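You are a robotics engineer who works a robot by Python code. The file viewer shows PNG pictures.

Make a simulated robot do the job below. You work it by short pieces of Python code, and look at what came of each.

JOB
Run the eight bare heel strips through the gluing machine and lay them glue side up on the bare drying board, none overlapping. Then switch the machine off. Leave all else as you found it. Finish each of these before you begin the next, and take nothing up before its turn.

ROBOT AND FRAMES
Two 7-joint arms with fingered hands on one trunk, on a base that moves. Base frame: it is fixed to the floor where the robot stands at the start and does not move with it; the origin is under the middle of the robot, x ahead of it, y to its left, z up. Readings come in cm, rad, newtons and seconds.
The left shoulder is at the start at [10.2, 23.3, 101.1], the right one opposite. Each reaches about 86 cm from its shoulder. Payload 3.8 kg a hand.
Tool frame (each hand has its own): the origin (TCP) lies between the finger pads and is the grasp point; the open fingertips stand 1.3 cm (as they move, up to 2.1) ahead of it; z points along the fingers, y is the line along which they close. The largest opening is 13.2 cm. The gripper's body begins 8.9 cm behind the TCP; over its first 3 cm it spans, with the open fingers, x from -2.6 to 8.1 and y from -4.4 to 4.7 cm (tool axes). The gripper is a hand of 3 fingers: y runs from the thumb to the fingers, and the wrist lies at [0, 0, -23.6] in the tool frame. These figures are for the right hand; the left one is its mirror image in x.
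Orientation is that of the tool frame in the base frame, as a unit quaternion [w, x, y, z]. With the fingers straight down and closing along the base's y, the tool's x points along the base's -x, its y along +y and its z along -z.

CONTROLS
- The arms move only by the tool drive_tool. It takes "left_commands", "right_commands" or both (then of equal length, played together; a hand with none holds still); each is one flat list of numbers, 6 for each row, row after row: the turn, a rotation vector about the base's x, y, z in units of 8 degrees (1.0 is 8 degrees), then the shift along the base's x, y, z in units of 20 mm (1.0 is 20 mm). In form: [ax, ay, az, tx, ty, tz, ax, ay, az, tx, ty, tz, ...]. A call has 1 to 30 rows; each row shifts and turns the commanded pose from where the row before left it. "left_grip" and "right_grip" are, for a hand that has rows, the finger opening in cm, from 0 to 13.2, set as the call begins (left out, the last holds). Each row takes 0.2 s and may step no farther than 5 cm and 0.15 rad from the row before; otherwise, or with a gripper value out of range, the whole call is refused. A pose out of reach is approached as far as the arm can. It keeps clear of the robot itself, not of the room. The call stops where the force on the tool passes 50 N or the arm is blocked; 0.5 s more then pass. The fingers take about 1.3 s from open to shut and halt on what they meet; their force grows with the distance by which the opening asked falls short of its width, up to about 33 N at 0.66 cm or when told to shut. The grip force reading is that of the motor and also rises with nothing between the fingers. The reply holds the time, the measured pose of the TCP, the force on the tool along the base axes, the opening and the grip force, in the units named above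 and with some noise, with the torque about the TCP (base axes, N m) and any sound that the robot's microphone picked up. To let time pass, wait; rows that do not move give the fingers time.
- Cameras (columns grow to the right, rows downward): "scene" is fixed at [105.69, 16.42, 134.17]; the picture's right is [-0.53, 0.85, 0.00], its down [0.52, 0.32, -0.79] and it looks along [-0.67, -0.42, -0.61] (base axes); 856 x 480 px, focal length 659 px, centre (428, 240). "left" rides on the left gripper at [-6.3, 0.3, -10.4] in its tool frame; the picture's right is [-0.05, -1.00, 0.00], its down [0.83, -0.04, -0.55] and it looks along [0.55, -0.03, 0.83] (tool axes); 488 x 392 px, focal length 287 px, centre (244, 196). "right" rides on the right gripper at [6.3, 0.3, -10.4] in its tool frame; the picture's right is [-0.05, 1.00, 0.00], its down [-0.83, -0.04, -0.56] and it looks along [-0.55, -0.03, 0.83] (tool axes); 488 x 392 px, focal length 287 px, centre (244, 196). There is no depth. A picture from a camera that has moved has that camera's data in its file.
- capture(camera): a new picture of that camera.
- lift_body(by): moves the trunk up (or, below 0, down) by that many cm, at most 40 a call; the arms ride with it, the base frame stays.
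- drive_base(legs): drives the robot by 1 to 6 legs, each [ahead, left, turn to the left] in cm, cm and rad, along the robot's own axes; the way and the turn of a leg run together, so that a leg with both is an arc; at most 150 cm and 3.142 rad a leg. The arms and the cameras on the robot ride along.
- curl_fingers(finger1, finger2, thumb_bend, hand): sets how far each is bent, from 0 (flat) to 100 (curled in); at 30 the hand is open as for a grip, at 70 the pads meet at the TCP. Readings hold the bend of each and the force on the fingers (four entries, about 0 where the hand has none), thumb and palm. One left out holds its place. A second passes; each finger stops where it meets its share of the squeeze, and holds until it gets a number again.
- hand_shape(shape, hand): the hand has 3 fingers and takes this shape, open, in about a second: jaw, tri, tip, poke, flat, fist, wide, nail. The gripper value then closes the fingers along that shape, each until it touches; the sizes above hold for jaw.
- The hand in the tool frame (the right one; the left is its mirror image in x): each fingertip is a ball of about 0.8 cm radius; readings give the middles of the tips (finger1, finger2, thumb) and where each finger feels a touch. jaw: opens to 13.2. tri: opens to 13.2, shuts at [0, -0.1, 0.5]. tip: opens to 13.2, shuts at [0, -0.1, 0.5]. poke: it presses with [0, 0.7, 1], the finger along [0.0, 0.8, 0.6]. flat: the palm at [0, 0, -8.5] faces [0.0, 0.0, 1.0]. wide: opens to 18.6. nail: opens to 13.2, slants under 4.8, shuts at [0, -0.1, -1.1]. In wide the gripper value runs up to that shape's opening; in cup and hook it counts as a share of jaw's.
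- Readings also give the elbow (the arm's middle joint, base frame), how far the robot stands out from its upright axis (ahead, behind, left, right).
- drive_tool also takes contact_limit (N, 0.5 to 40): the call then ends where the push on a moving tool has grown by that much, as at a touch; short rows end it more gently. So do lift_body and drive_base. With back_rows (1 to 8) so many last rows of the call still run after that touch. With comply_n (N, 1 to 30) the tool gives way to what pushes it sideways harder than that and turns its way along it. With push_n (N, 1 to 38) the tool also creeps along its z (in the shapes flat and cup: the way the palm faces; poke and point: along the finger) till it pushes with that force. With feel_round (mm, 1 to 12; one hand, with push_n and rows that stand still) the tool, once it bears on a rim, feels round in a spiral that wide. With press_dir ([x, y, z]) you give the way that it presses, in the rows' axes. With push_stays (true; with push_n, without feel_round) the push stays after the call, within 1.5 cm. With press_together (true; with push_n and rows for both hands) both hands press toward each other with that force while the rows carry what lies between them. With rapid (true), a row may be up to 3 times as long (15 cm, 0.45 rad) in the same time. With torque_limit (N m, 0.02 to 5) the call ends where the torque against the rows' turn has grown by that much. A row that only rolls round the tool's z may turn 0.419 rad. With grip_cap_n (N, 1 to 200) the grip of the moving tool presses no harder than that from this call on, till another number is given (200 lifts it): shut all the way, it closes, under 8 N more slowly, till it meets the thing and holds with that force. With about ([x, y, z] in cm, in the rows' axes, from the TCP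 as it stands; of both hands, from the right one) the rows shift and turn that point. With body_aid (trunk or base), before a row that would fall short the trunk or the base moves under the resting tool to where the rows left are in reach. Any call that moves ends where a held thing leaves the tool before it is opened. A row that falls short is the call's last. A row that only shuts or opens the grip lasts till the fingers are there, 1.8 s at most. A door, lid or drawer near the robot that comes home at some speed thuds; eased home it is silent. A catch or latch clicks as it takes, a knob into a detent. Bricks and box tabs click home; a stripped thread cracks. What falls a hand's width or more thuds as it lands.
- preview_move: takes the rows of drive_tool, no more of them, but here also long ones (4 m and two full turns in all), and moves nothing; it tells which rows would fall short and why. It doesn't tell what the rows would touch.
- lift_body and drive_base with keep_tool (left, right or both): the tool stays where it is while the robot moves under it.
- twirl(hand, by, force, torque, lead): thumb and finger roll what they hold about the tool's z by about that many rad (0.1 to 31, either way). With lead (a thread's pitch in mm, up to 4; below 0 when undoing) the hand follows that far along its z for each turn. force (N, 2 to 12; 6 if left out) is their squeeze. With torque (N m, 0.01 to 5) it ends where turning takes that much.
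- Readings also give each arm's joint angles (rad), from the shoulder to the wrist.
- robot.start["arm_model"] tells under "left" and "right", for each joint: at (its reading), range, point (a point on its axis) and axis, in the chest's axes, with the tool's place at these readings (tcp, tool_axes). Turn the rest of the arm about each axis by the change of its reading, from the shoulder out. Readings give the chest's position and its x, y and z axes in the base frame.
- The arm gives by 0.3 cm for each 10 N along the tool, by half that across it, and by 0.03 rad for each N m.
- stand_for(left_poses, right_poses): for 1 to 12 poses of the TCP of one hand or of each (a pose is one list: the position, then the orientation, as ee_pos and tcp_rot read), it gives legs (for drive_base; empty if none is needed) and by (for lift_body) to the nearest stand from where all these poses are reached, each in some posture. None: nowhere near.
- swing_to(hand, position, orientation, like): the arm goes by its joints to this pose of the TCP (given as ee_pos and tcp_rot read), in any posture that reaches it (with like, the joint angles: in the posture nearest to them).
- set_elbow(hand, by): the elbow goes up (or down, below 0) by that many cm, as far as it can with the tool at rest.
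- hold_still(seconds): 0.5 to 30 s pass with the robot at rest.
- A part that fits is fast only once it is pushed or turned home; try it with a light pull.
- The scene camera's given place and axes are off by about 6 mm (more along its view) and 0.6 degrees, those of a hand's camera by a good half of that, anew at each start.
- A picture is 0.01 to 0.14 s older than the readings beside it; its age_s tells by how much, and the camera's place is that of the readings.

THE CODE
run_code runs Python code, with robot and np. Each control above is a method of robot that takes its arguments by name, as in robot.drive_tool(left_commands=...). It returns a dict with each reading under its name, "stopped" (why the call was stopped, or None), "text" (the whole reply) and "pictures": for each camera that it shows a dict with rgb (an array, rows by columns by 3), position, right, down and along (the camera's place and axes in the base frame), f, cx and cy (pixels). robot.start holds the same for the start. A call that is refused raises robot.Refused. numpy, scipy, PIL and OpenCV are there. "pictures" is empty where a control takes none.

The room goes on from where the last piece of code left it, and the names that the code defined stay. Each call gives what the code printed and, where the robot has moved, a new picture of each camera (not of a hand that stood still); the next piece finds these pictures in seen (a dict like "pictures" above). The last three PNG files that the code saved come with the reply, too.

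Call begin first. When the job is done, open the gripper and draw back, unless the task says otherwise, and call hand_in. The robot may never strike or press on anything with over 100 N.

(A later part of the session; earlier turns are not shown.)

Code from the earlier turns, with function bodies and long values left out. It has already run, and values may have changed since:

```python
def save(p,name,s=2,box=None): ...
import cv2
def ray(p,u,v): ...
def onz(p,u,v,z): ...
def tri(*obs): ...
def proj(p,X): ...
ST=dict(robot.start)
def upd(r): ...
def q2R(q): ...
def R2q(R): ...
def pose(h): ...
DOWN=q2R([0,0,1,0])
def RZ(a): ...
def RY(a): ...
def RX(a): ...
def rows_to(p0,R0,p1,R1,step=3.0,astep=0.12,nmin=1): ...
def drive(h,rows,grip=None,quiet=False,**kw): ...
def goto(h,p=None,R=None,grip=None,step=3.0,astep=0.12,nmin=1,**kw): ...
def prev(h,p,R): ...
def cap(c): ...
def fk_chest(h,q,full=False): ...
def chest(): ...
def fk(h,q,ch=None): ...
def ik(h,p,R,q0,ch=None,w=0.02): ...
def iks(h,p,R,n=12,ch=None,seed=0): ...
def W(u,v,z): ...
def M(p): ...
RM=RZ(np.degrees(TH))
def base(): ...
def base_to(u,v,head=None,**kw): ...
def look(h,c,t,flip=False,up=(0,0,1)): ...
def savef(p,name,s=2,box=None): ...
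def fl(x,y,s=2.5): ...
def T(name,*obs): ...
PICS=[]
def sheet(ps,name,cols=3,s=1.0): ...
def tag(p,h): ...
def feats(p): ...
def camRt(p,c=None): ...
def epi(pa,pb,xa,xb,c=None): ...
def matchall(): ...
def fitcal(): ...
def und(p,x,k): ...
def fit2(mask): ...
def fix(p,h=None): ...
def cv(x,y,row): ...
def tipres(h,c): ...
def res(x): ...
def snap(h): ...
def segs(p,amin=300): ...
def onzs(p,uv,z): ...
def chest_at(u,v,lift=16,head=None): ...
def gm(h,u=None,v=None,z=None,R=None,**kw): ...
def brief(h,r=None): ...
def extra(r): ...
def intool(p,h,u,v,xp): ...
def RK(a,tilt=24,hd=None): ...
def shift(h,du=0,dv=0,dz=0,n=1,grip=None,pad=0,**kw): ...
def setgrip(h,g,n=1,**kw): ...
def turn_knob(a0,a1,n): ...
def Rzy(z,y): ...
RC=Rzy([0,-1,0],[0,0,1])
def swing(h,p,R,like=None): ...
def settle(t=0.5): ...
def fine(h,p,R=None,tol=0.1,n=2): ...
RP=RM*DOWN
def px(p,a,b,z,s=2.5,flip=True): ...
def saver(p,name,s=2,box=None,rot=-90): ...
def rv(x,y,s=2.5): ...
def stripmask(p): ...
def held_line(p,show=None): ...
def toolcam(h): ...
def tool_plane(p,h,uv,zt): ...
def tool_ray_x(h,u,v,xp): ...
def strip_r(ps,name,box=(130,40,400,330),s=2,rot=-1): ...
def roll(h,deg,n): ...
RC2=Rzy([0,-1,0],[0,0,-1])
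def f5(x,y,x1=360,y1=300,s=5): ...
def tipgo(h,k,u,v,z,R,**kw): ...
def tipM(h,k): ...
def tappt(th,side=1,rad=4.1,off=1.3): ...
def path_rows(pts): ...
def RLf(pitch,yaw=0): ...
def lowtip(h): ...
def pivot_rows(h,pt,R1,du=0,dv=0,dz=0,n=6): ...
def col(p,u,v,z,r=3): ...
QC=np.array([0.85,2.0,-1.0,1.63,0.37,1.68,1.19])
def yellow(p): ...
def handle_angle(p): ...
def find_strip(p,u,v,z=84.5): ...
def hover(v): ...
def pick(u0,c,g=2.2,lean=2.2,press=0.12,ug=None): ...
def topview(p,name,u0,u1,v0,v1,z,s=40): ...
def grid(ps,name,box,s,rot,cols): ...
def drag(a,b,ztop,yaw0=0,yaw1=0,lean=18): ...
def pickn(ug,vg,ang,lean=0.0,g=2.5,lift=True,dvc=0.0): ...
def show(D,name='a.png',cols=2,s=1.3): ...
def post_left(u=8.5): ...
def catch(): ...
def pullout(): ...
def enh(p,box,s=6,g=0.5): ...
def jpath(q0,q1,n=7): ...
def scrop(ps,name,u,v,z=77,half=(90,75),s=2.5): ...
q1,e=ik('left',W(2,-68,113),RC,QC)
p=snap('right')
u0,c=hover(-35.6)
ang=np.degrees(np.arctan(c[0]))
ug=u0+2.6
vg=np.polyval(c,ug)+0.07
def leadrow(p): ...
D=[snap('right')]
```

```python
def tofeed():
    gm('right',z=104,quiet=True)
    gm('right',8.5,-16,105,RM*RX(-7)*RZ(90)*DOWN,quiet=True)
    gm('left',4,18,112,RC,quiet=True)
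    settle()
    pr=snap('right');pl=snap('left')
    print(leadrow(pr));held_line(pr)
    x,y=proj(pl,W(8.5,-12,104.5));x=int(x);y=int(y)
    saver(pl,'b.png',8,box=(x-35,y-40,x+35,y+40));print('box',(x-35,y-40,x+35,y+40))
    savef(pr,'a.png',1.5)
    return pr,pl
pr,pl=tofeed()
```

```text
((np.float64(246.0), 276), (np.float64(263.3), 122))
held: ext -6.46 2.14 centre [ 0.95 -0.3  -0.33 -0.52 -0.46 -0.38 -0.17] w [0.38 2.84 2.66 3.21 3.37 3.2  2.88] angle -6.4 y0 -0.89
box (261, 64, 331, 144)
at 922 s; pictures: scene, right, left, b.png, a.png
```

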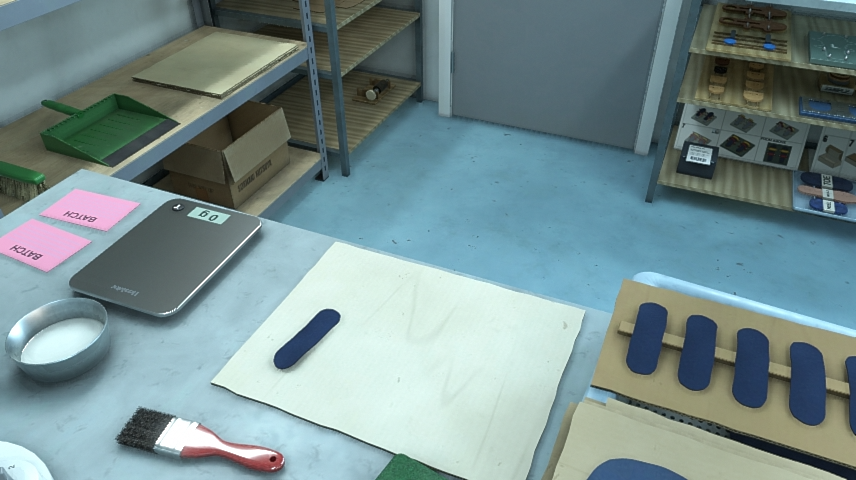

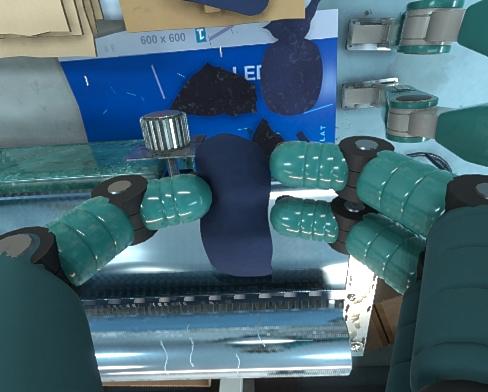

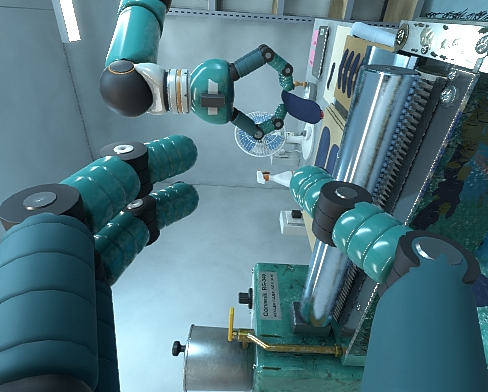

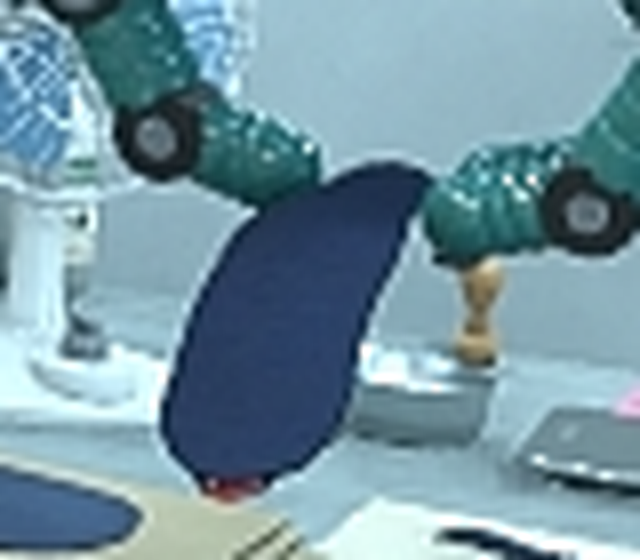

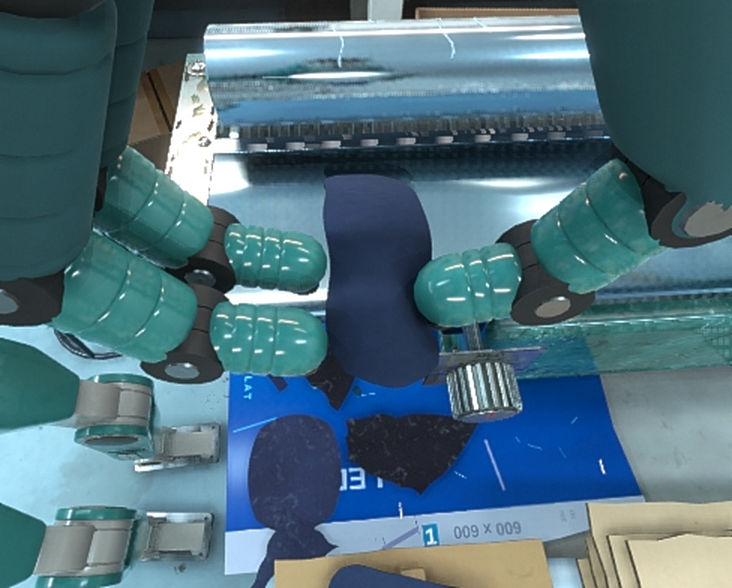

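```python
X=T('lead',(pr,246,276),(pl,261+480/8,144-235/8));P,R=pose('right');print(R.inv().apply(X-P))
post_left()
RF=RM*RX(-5)*RZ(90)*DOWN
gm('right',8.2,-10.9,101.5,RF,quiet=True)
gm('right',8.2,-11.3,98.2,RF,quiet=True,step=0.8)
r=shift('right',dz=-0.85,n=4,contact_limit=2.5)
pr=snap('right');print(leadrow(pr));held_line(pr)
savef(pr,'a.png',2)
```

```text
lead [  8.74  -7.82 102.07] [0.27, 0.27]
[-8.26 -0.28  1.97]
left t 928.6 M [ 8.52 10.77 98.63] z [-0. -1.  0.] y [0. 0. 1.] F [-1.2 -0.1  0.3] gap 4.0 gF 0.0 elb [-18.  40. 111.] stop None
right t 932.4 M [  8.13 -11.45  97.27] z [ 0.   -0.09 -1.  ] y [-1. -0. -0.] F [-1.  -0.8 -0.3] gap 2.14 gF 0.9 elb [ -2. -36. 128.] stop None
((np.float64(242.1), 322), (np.float64(261.1), 88))
held: ext -10.66 3.37 centre [ 0.49 -0.29 -0.33 -0.52 -0.47 -0.48 -0.5  -0.5 ] w [0.76 2.8  2.66 3.21 3.38 3.39 3.33 3.32] angle 0.0 y0 -0.49
at 933 s; pictures: scene, right, left, a.png
```

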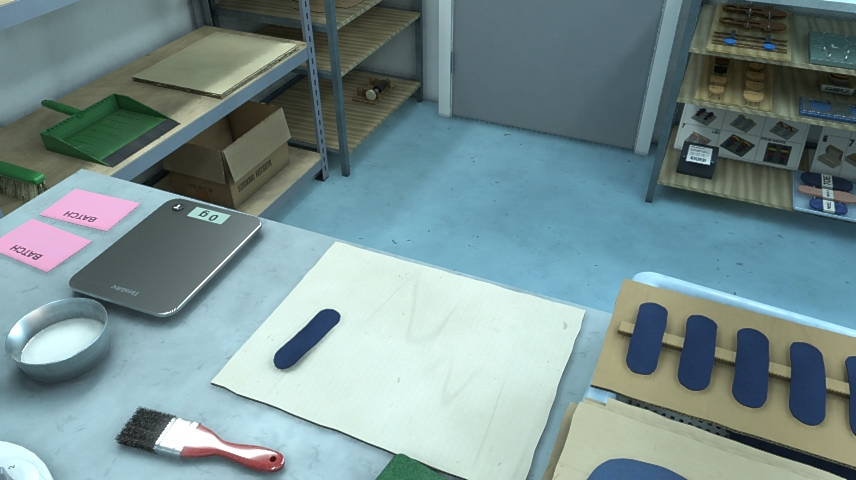

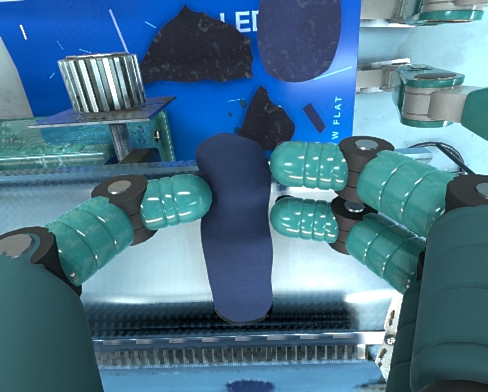

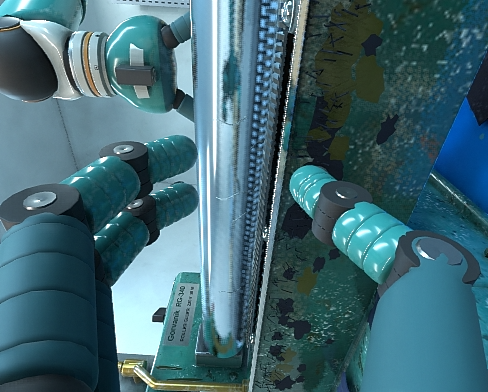

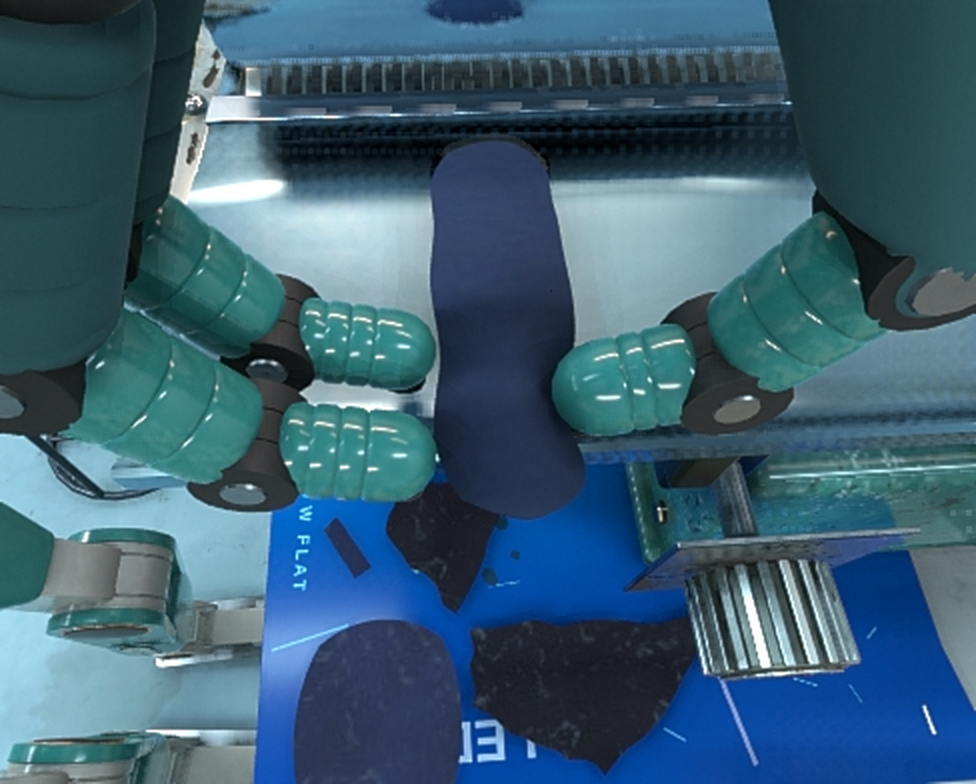

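```python
def feed(dv):
    r=shift('right',dv=dv,n=5)
    F=[snap('right')];G=[snap('left')]
    settle(1.2)
    F.append(snap('right'));G.append(snap('left'))
    show(F,s=1.0);strip_r(G,'b.png',box=(130,40,400,330),s=2)
feed(4.7)
```

```text
right t 936.1 M [ 7.97 -6.67 97.28] z [ 0.   -0.09 -1.  ] y [-1. -0. -0.] F [-0.4  0.4 -0.6] gap 2.14 gF 0.0 elb [ -2. -32. 127.] stop None
at 938 s; pictures: scene, right, a.png, b.png
```

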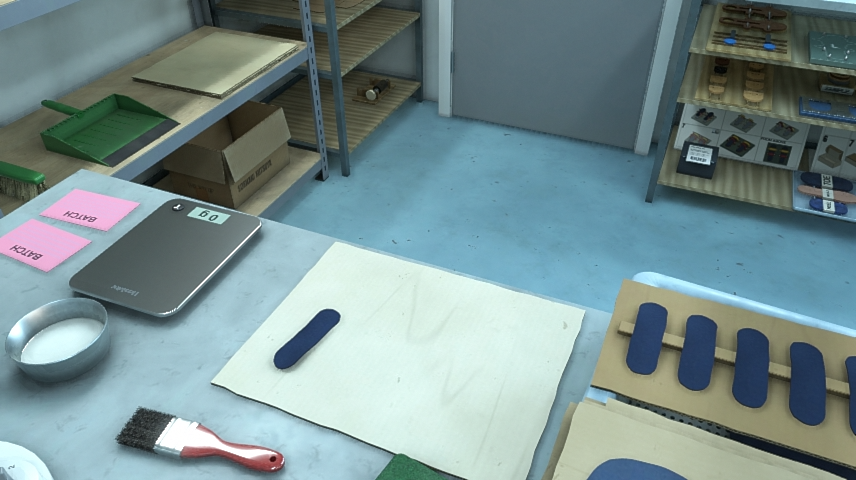

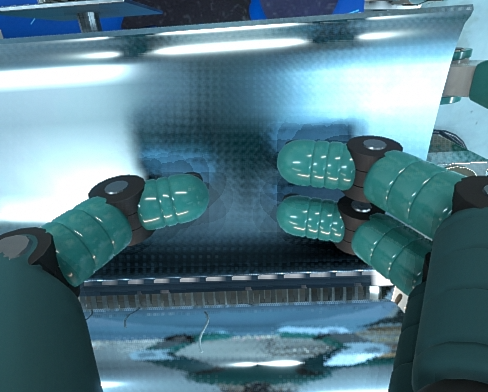

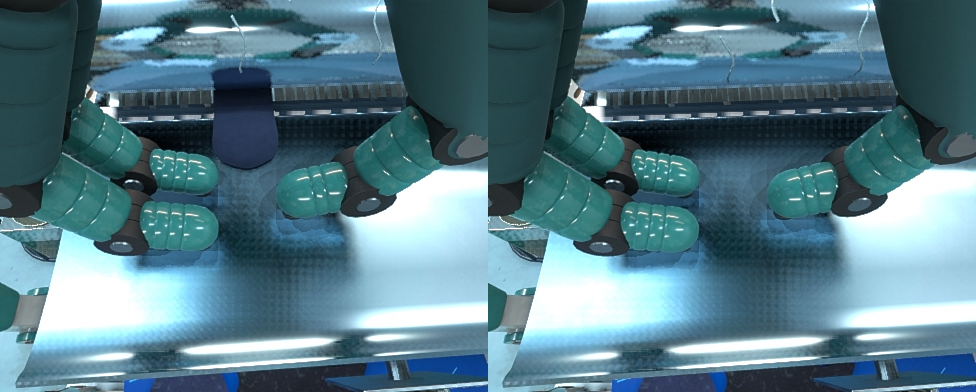

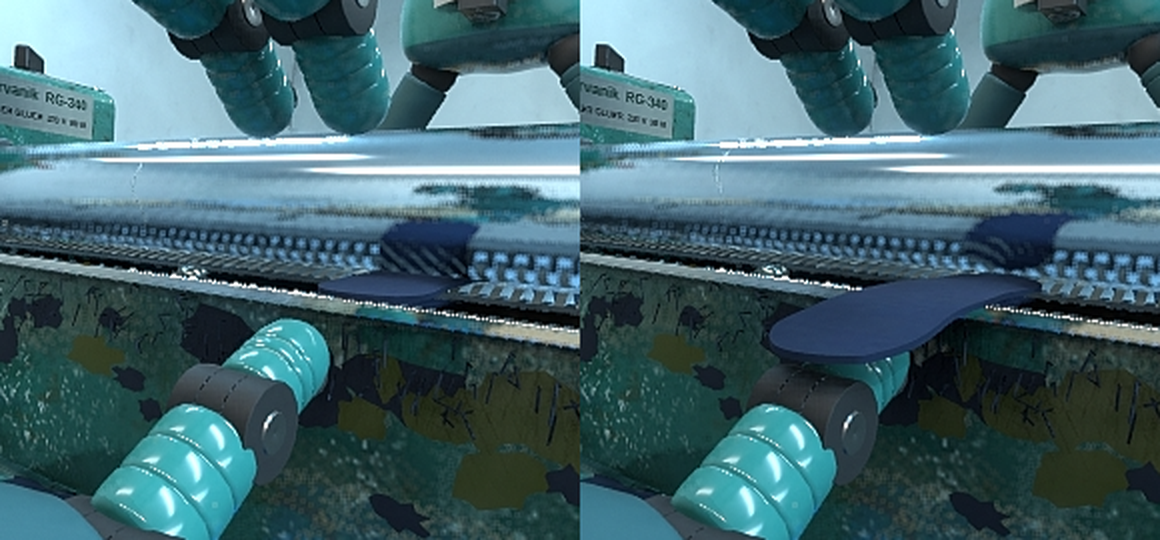

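```python
def right_away():
    drive('right',[[0]*6]*2,grip=3.8,quiet=True,grip_cap_n=200)
    shift('right',dv=-3,dz=3,n=3,quiet=True)
    gm('right',6,-16,108,quiet=True)
    gm('right',-4,-34,114,RP,quiet=True);brief('right')
G=catch()
right_away()
pullout();G.append(snap('left'))
roll('left',180,14);G.append(snap('left'));print(ST['left_joint angles'])
strip_r(G,'b.png',box=(160,40,350,300),s=1.2)
```

```text
>> stopped in row 2 (right hand): the held thing left the tool; the commanded pose is now the measured one
left t 940.6 M [ 8.64 10.73 98.76] z [-0. -1.  0.] y [0. 0. 1.] F [ 0.4 -0.3  0. ] gap 3.05 gF 3.1 elb [-18.  40. 111.] stop stopped in row 2 (right hand): the held thing left the tool; the commanded pose is now the measured one
left t 943.8 M [ 8.55 10.73 97.84] z [-0. -1.  0.] y [0. 0. 1.] F [ 0.2 -0.  -0.4] gap 0.0 gF 4.8 elb [-18.  40. 110.] stop None
[0.0, 0.0, 0.0, 0.0, 0.1, 0.0]
right t 950.7 M [ -3.78 -33.9  114.13] z [-0. -0. -1.] y [ 0.  1. -0.] F [-0.  -0.2  0.6] gap 3.58 gF 0.0 elb [-20. -59. 137.] stop None
left t 958.3 M [  8.01  14.13 112.05] z [ 0. -1. -0.] y [-0.  0. -1.] F [ 1.1  0.1 -1. ] gap 0.0 gF 5.2 elb [-21.  41. 108.] stop None
[0.639, 1.269, -0.225, 1.517, -0.311, 1.367, -1.408]
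at 958 s; pictures: scene, right, left, b.png
```

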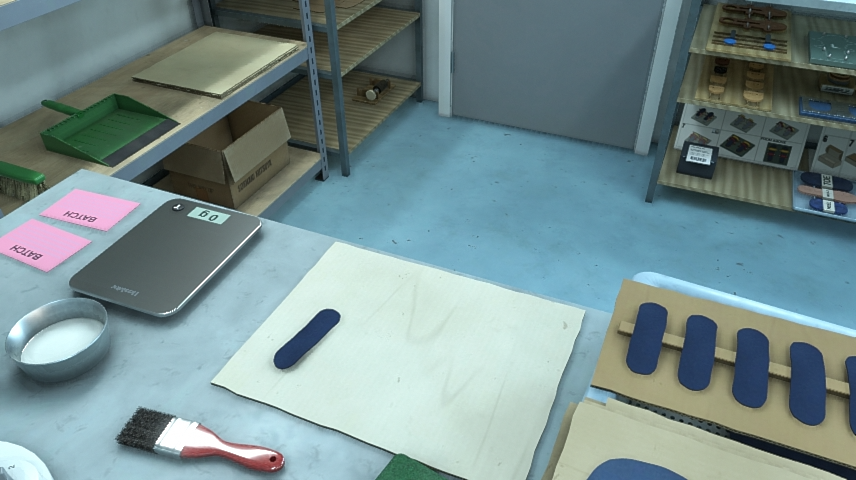

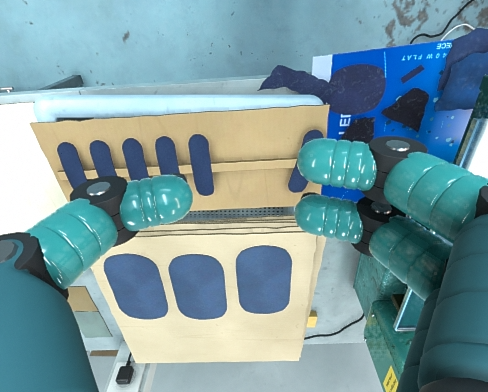

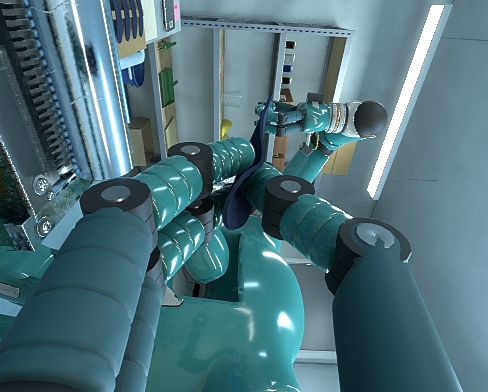

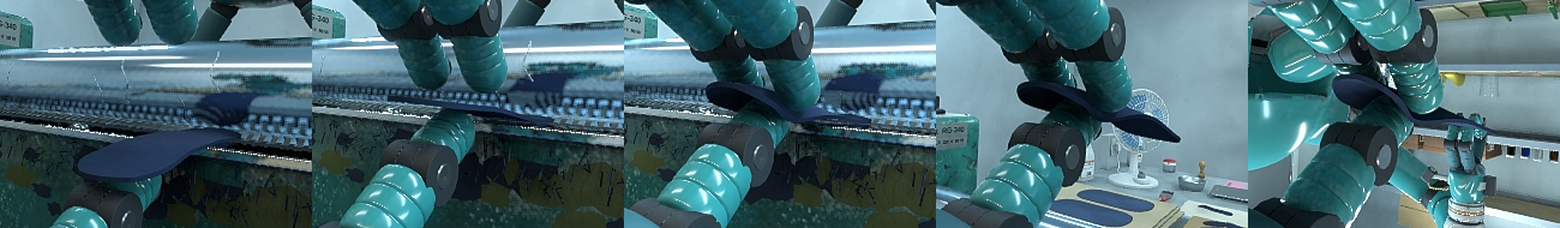

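```python
def toboard(u,v,yaw=0):
    base_to(-43,-100)
    gm('left',4,-72,110,RC2,quiet=True)
    gm('left',u+0.6,v,86,RLf(42,yaw));print(ST['left_joint angles'])
    gm('left',u+0.6,v,82.5,RLf(42,yaw),quiet=True);settle()
    sc=cap('scene');p=snap('left')
    scrop([sc],'a.png',u,v,s=3);saver(p,'b.png',1.5,rot=90)
    return sc,p
sc,p=toboard(20,-91,0)
```

```text
base [-43.28 -98.53   0.  ] 0.125 stop None t 968.5
left t 973.2 M [ 20.62 -90.91  86.1 ] z [ 0.74  0.   -0.67] y [-0.67  0.   -0.74] F [ 0.1 -0.1 -0.6] gap 0.0 gF 5.2 elb [ -7. -73. 124.] stop None
[1.967, 0.564, -2.19, 1.59, 0.675, -0.829, -1.011]
at 975 s; pictures: scene, right, left, a.png, b.png
```

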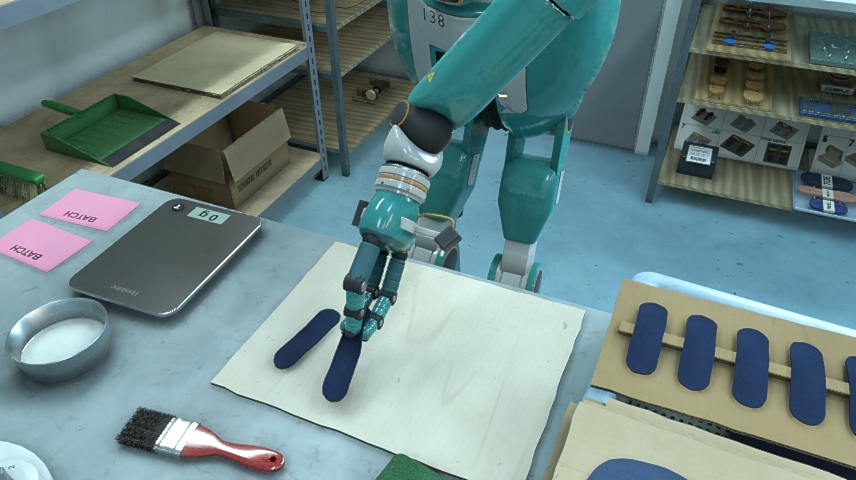

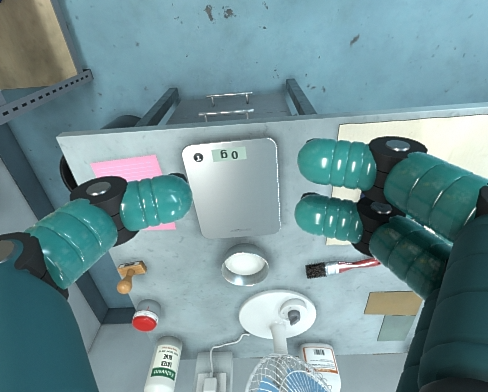

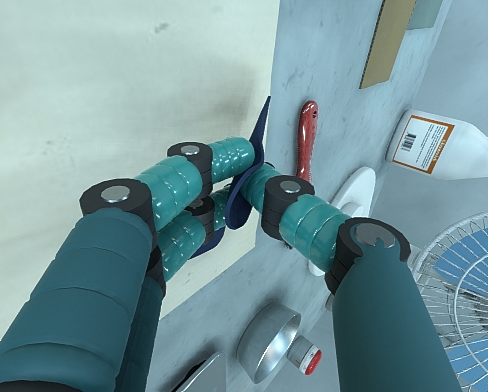

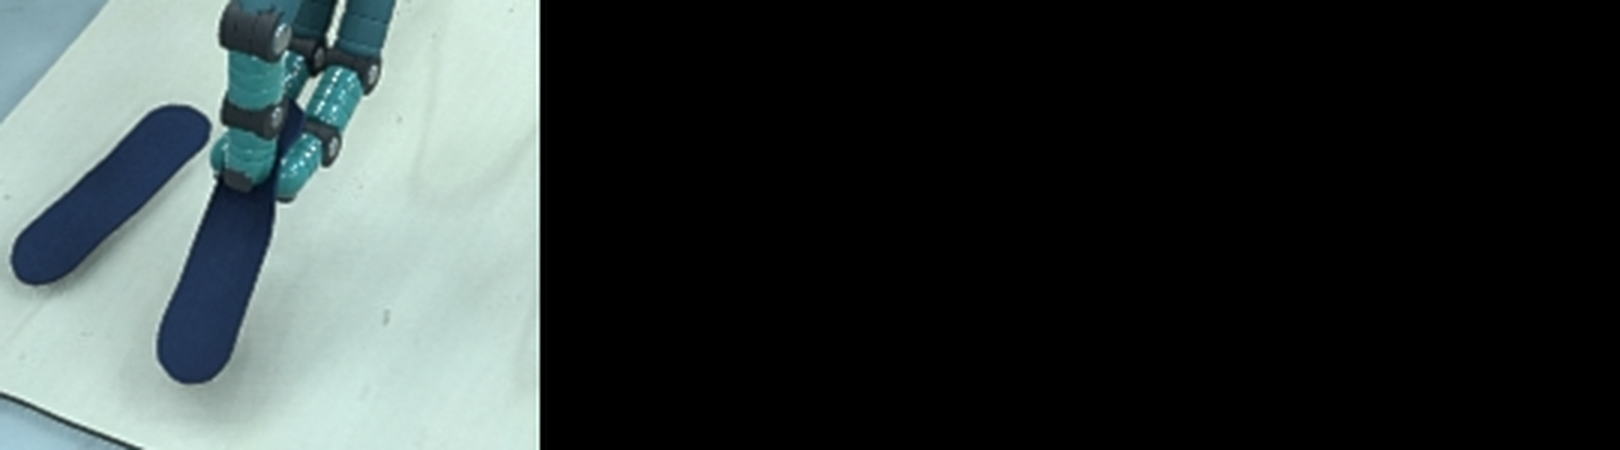

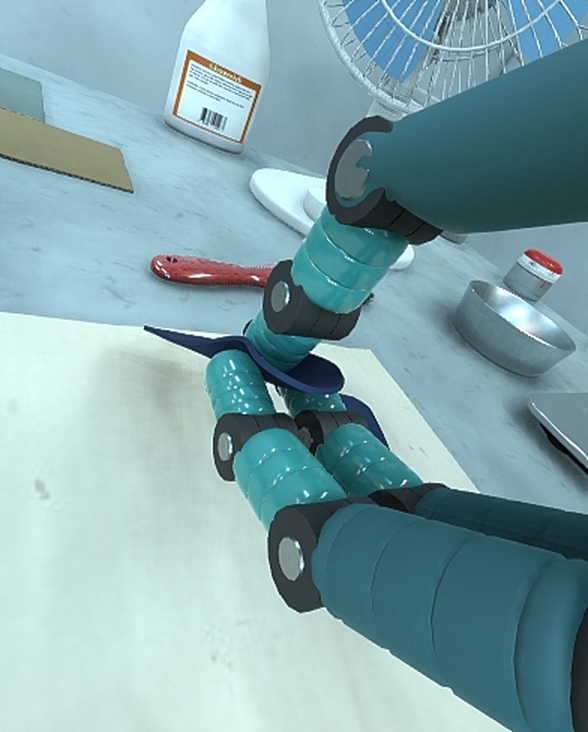

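```python
def laydown(yaw=0):
    m=M(pose('left')[0]);u,v=m[0],m[1]
    shift('left',dz=-2.0,du=-0.3,n=3,quiet=True)
    z=M(pose('left')[0])[2]
    shift('left',dz=78.35-z,du=-0.6,n=6,contact_limit=3)
    S=[cap('scene')]
    shift('left',dz=0.9,du=0.6,grip=2.5,pad=2,grip_cap_n=200,quiet=True);S.append(cap('scene'))
    drive('left',pivot_rows('left',lowtip('left'),RLf(82,yaw),du=0.0,dz=0.1,n=8),quiet=True);S.append(cap('scene'))
    print([tipM('left',k) for k in range(3)])
    shift('left',du=-0.4,n=2,pad=1,grip=5,quiet=True);S.append(cap('scene'))
    shift('left',du=-0.6,n=2,pad=1,grip=7.5);S.append(cap('scene'))
    scrop(S,'a.png',u,v);p=snap('left')
    return S
S=laydown(0)
```

```text
left t 979.7 M [ 19.78 -91.04  78.18] z [ 0.75 -0.   -0.66] y [-0.66 -0.   -0.75] F [ 0.6 -0.3 -0.2] gap 0.0 gF 5.5 elb [ -6. -74. 117.] stop None
[array([ 19.36, -89.71,  77.59]), array([ 19.45, -92.11,  77.59]), array([ 23.53, -90.81,  78.22])]
left t 985.4 M [ 20.38 -91.06  78.48] z [ 0.14 -0.   -0.99] y [-0.99  0.   -0.14] F [ 1.7 -1.   2.8] gap 7.73 gF 0.1 elb [ -7. -77. 113.] stop None
at 986 s; pictures: scene, left, a.png
```

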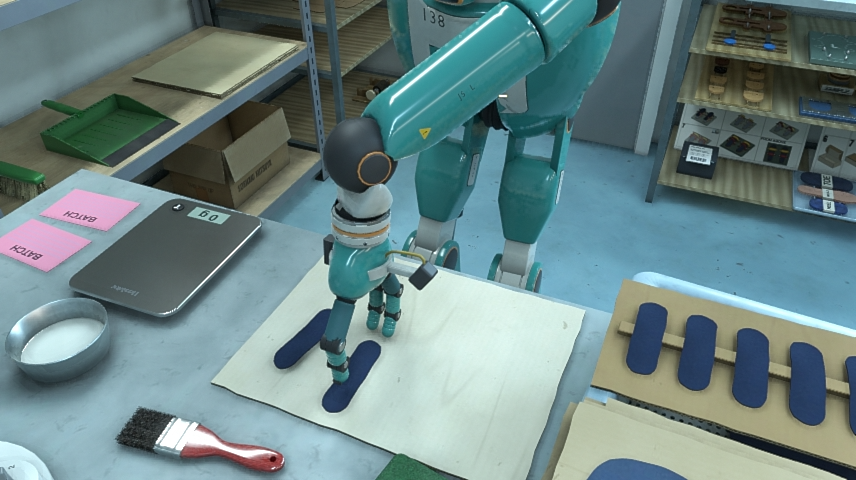

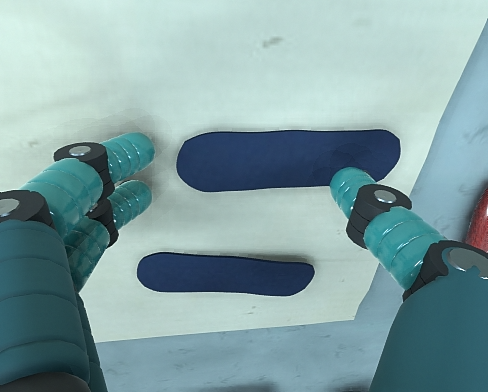

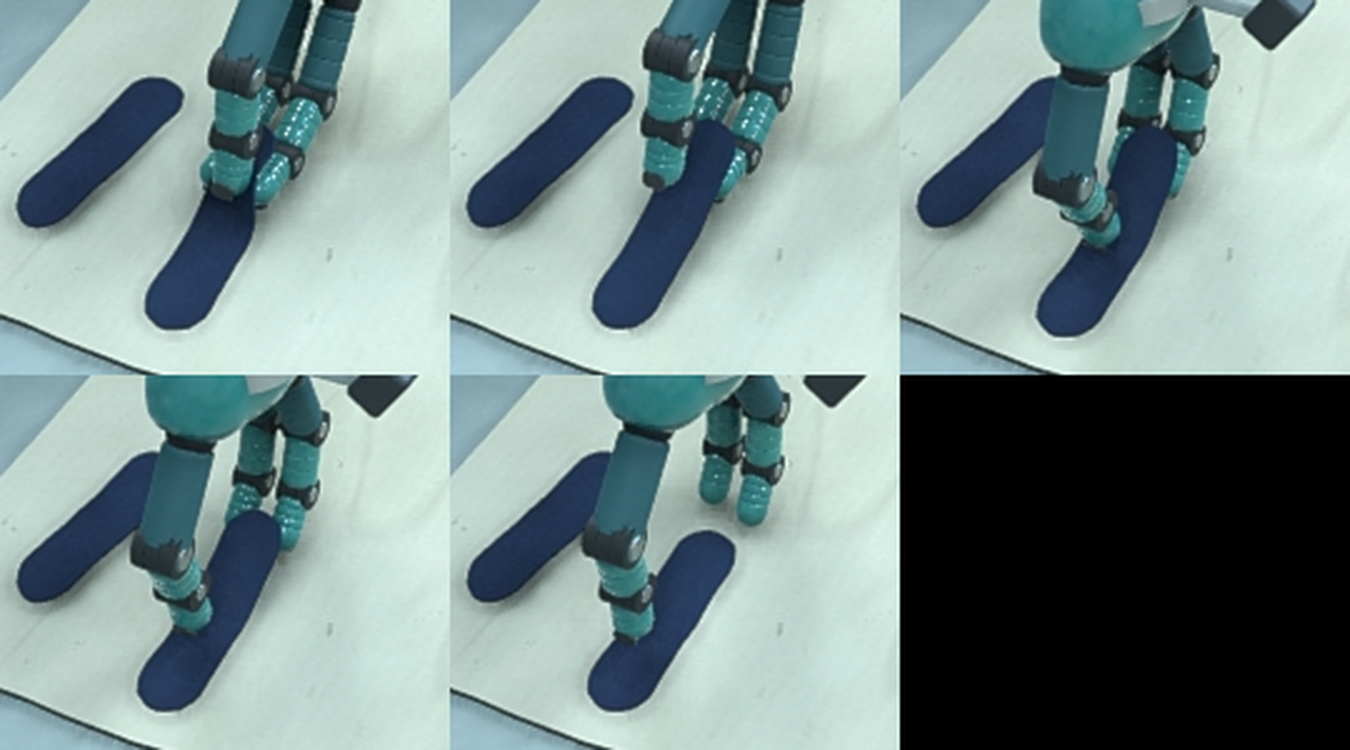

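```python
def board_view(name='c.png'):
    sc=cap('scene');topview(sc,name,-2,36,-110,-60,76.2,s=22)
    m=stripmask(sc);n,lab,st,ce=cv2.connectedComponentsWithStats(cv2.morphologyEx(m,cv2.MORPH_OPEN,np.ones((3,3),np.uint8)))
    for k in range(1,n):
        if st[k,4]<200: continue
        ys,xs=np.nonzero(lab==k);X=onzs(sc,np.c_[xs+.5,ys+.5],76.25)
        c=X.mean(0)
        if 0<c[0]<32 and -106<c[1]<-68: print('on board: u %.1f..%.1f v %.1f..%.1f'%(X[:,0].min(),X[:,0].max(),X[:,1].min(),X[:,1].max()))
    return sc
def back():
    shift('left',dz=6,n=3,quiet=True)
    gm('left',14,-88,102,RLf(50,-30),grip=4.0,quiet=True)
    q1,e=ik('left',W(2,-68,113),RC,QC)
    swing('left',W(2,-68,113),RC,q1)
    base_to(-37,-13)
    board_view()
back()
gm('right',8.3,-41.4,93,RP,grip=3.7,quiet=True)
u0,c=hover(-41.4);topview(PICS[-1],'a.png',2,21,-52,-30,84.5)
```

```text
left t 996.6 M [  1.98 -68.02 113.04] z [-0. -1.  0.] y [0. 0. 1.] F [ 0.3  0.5 -0.5] gap 4.02 gF 0.0 elb [-27. -45. 119.] stop None
   q [1.058, 1.573, -1.033, 1.386, 0.152, 1.489, 1.351]
base [-37.61 -11.97   0.  ] 0.135 stop None t 1004.5
on board: u 15.0..25.8 v -100.1..-96.3
on board: u 17.7..28.7 v -91.8..-88.8
strip u 5.76 16.23 v@8.3 -41.48 ang -0.2 w 2.77 2.99
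at 1010 s; pictures: scene, right, left, c.png, a.png
```

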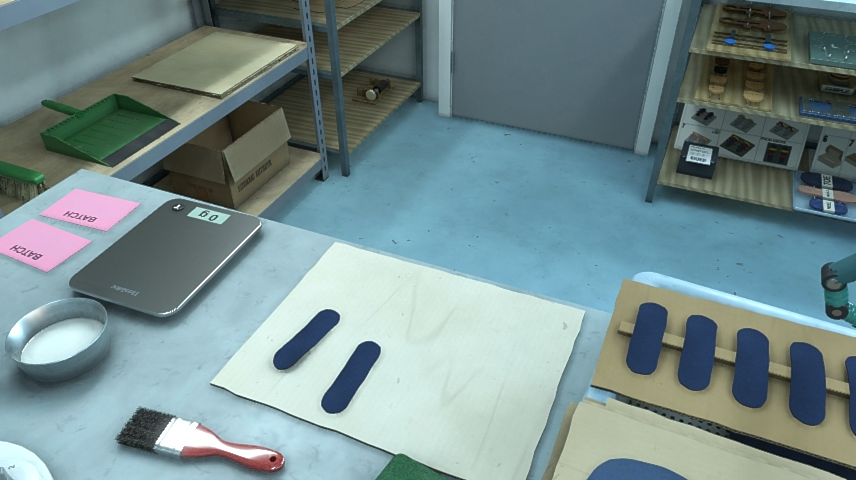

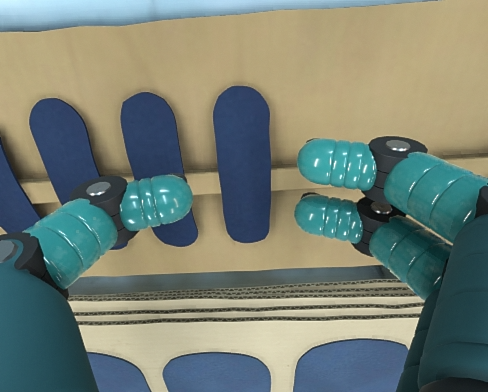

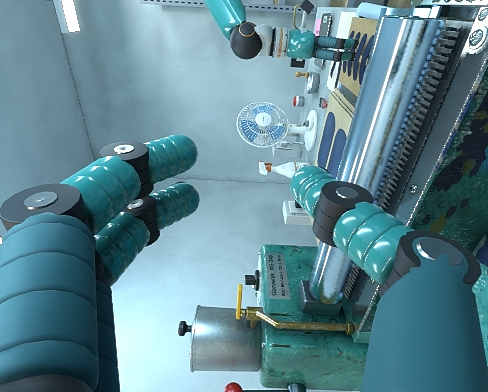

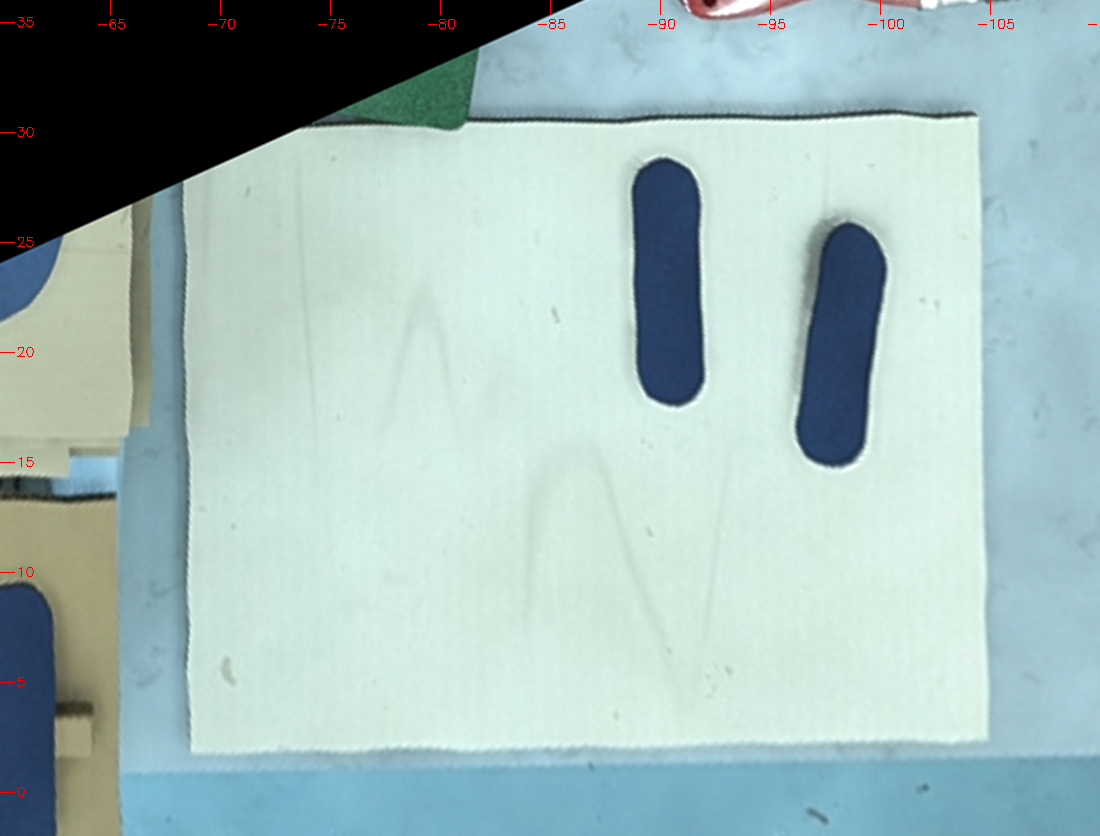

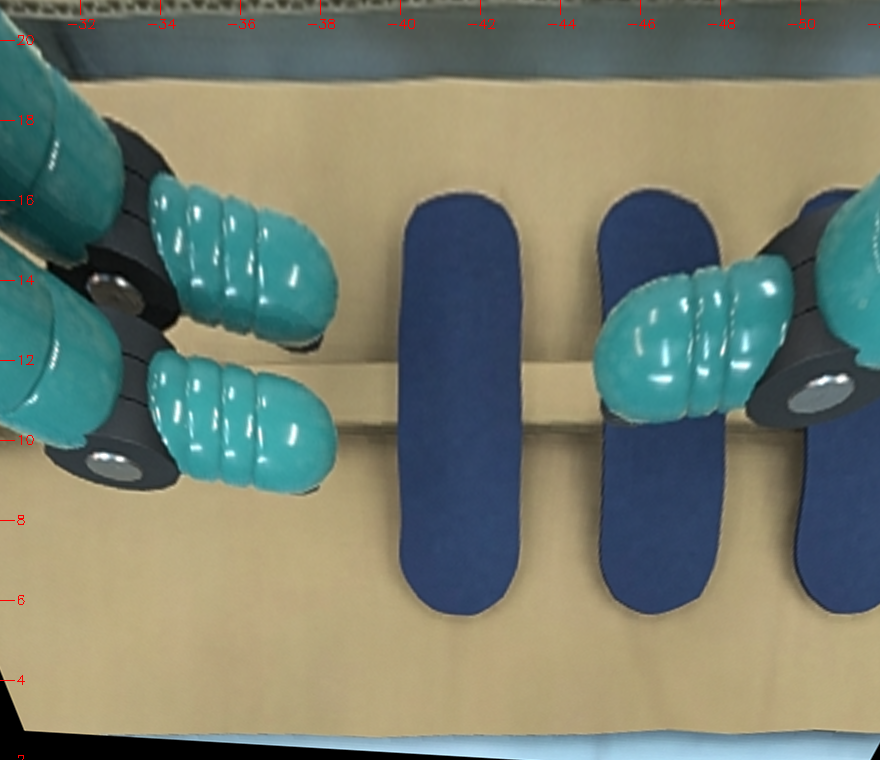

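```python
ang=np.degrees(np.arctan(c[0]));ug=u0+2.9;vg=np.polyval(c,ug)+0.15
print(ug,vg,ang)
D=pickn(ug,vg,ang,g=2.45,dvc=-0.2)
show(D,cols=3,s=1.0);print(leadrow(D[-1]))
```

```text
8.656655566636019 -41.32836125236082 -0.20937167021557002
right t 1013.8 M [  8.69 -41.4   85.86] z [ 0.  0. -1.] y [0.01 1.   0.  ] F [-0.3  0.  -0.5] gap 3.58 gF 0.2 elb [-11. -57. 126.] stop None
   >> stopped in row 9 (right hand): the force on the tool changed by as much as was asked; the commanded pose now lies on the row's line, as far along as the tool got
right t 1017.3 M [  8.79 -41.44  83.65] z [ 0.  0. -1.] y [0.01 1.   0.  ] F [-0.4  0.4  1. ] gap 3.58 gF 0.0 elb [-10. -57. 125.] stop stopped in row 9 (right hand): the force on the tool changed by as much as was asked; the commanded pose now lies on the row's line, as far along as the tool got
right t 1017.9 M [  8.8  -41.44  83.65] z [ 0.  0. -1.] y [0.01 1.   0.  ] F [ 0.1 -0.1  0.2] gap 3.58 gF 0.1 elb [-10. -57. 125.] stop None
[0.1, 0.2, 0.0, 0.0, 0.0, 0.1] [array([  7.59, -38.77,  84.77]), array([  9.99, -38.76,  84.78]), array([  8.77, -44.24,  84.87])]
right t 1019.0 M [  8.77 -41.7   83.75] z [ 0.  0. -1.] y [0.01 1.   0.  ] F [ 0.4 -0.5 -0.4] gap 2.99 gF 3.2 elb [-10. -57. 125.] stop None
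[0.0, 0.1, 0.1, 0.0, 0.0, 0.0] [array([  7.68, -39.45,  84.91]), array([  9.94, -39.5 ,  84.99]), array([  8.75, -44.08,  85.04])]
right t 1020.8 M [  8.94 -41.49  86.7 ] z [ 0.  0. -1.] y [0.01 1.   0.  ] F [-0.4  0.1  0.6] gap 2.39 gF 0.9 elb [-11. -58. 126.] stop None
((np.float64(228.1), 308), (np.float64(236.9), 116))
at 1022 s; pictures: scene, right, a.png
```

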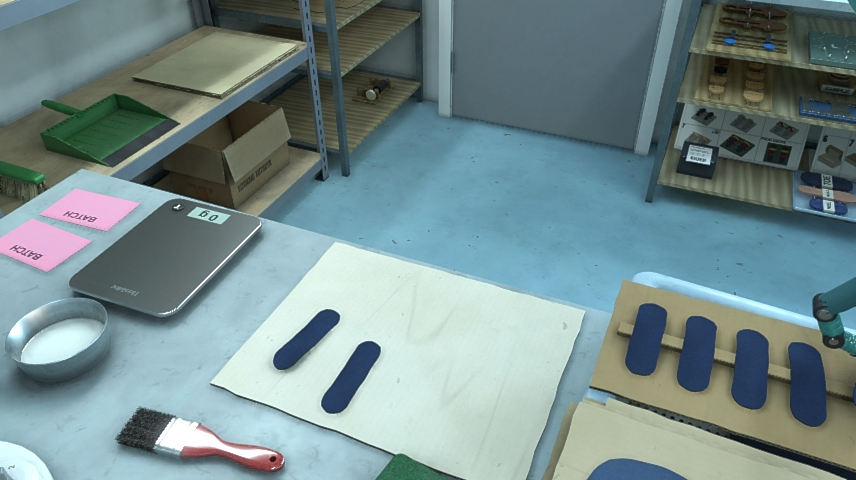

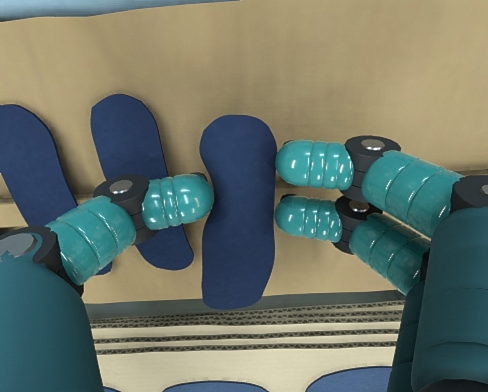

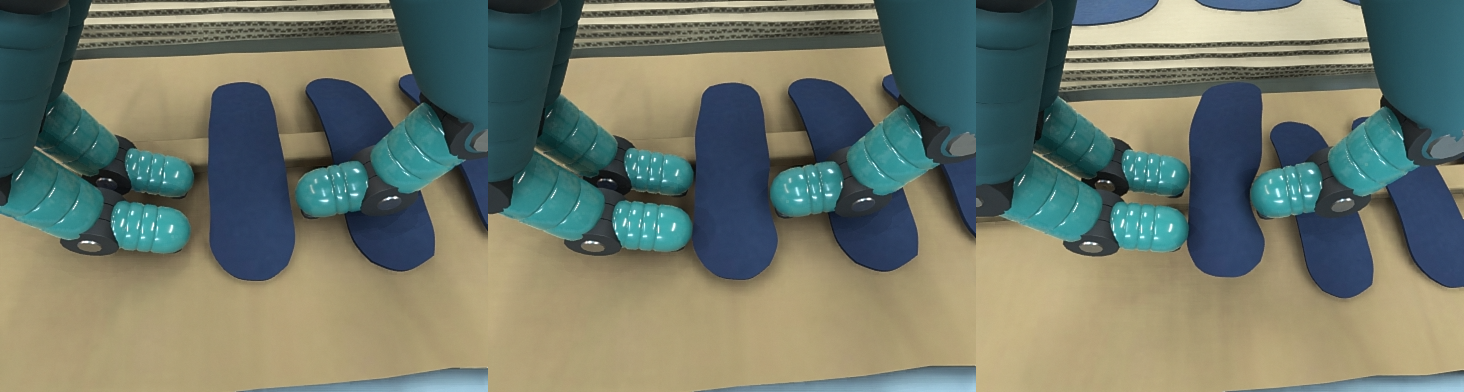

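```python
def stable():
    a=leadrow(snap('right'));shift('right',dz=1.5,n=1,quiet=True);settle(0.8);b=leadrow(snap('right'))
    print('lead',a,b,ST['right_finger_gap'])
    return a is not None and b is not None and abs(a[0][1]-b[0][1])<8 and b[0][1]>262
def prefeed():
    gm('right',z=104,quiet=True)
    RF=RM*RX(-5)*RZ(90)*DOWN
    gm('right',8.2,-14,104.5,RF,quiet=True)
    pr=snap('right');lr=leadrow(pr);print(lr)
    assert lr and lr[0][1]>262
    post_left()
    gm('right',8.2,-11.0,101.5,RF,quiet=True)
    gm('right',8.2,-11.3,98.2,RF,quiet=True,step=0.8)
    r=shift('right',dz=97.3-M(pose('right')[0])[2],n=4,contact_limit=2.5)
    pr=snap('right');print(leadrow(pr));savef(pr,'a.png',1.5)
    return on_table(pr)
def on_table(pr):
    m=cv2.morphologyEx(stripmask(pr),cv2.MORPH_OPEN,np.ones((5,5),np.uint8))
    m[:200]=0
    n,lab=cv2.connectedComponents(m);k=lab[235,240]
    ys,xs=np.nonzero(lab==k);X=onzs(pr,np.c_[xs+.5,ys+.5],97.45);v1=X[:,1].max();cs=[]
    for vv in np.arange(v1-5,v1-1.4,0.5):
        s=X[np.abs(X[:,1]-vv)<0.1];cs.append((vv,(s[:,0].min()+s[:,0].max())/2,np.ptp(s[:,0])))
    cs=np.array(cs);c=np.polyfit(cs[:,0],cs[:,1],1)
    print('nose v',round(v1,2),'u',cs[:,1].round(2),'w',cs[:,2].round(2),'skew',np.degrees(np.arctan(c[0])).round(1),'u at catch',np.polyval(c,v1-3).round(2))
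    return v1,c
assert stable()
v1,c=prefeed()
```

```text
lead ((np.float64(228.0), 308), (np.float64(236.9), 116)) ((np.float64(228.2), 307), (np.float64(237.0), 116)) 2.24
((np.float64(227.5), 324), (np.float64(260.1), 100))
left t 1037.7 M [ 8.58 10.7  98.7 ] z [ 0. -1. -0.] y [-0. -0.  1.] F [-0.7 -0.3  0.6] gap 4.02 gF 0.1 elb [-18.  40. 111.] stop None
right t 1041.2 M [  8.04 -11.16  97.27] z [-0.   -0.09 -1.  ] y [-1. -0.  0.] F [-0.3 -0.8  0.5] gap 2.24 gF 0.6 elb [ -2. -36. 128.] stop None
((np.float64(224.7), 325), (np.float64(258.4), 85))
nose v -2.24 u [8.47 8.5  8.53 8.61 8.67 8.78 8.91 8.97] w [3.23 3.29 3.26 3.21 3.22 3.23 3.49 3.18] skew 8.6 u at catch 8.72
at 1041 s; pictures: scene, right, left, a.png
```

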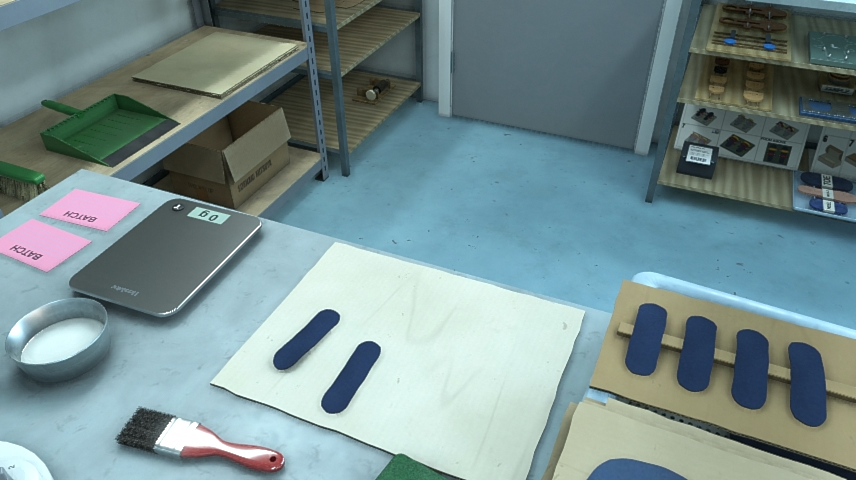

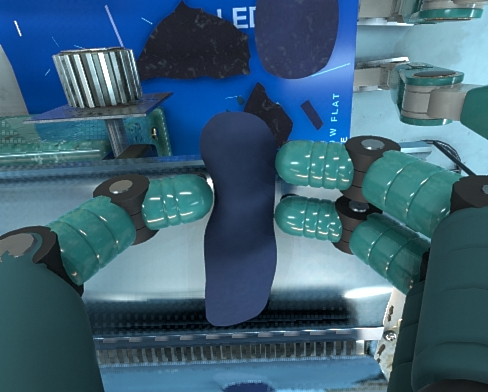

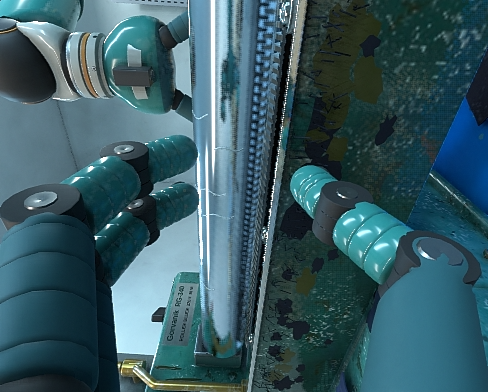

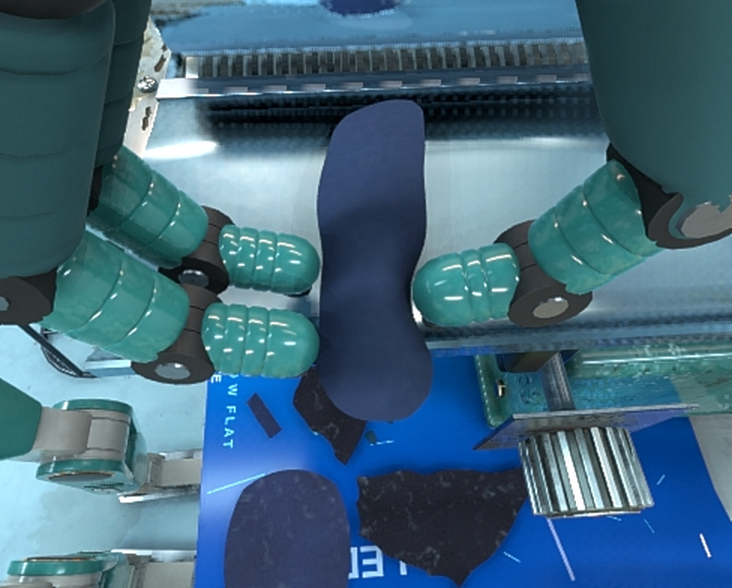

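```python
RF=RM*RX(-9.5)*RZ(96)*DOWN
gm('right',8.25,-11.0,97.38,RF,contact_limit=2.5,nmin=3)
pr=snap('right');savef(pr,'a.png',1.5);v1,c=on_table(pr)
```

```text
right t 1044.4 M [  8.35 -11.04  97.34] z [ 0.   -0.17 -0.99] y [-0.99 -0.1   0.01] F [-0.1  1.1  0. ] gap 2.24 gF 0.6 elb [ -3. -34. 128.] stop None
nose v -2.81 u [8.38 8.34 8.32 8.33 8.34 8.41 8.42 8.5 ] w [3.14 3.24 3.2  3.19 3.1  3.06 3.05 3.1 ] skew 2.0 u at catch 8.39
at 1045 s; pictures: scene, right, a.png
```

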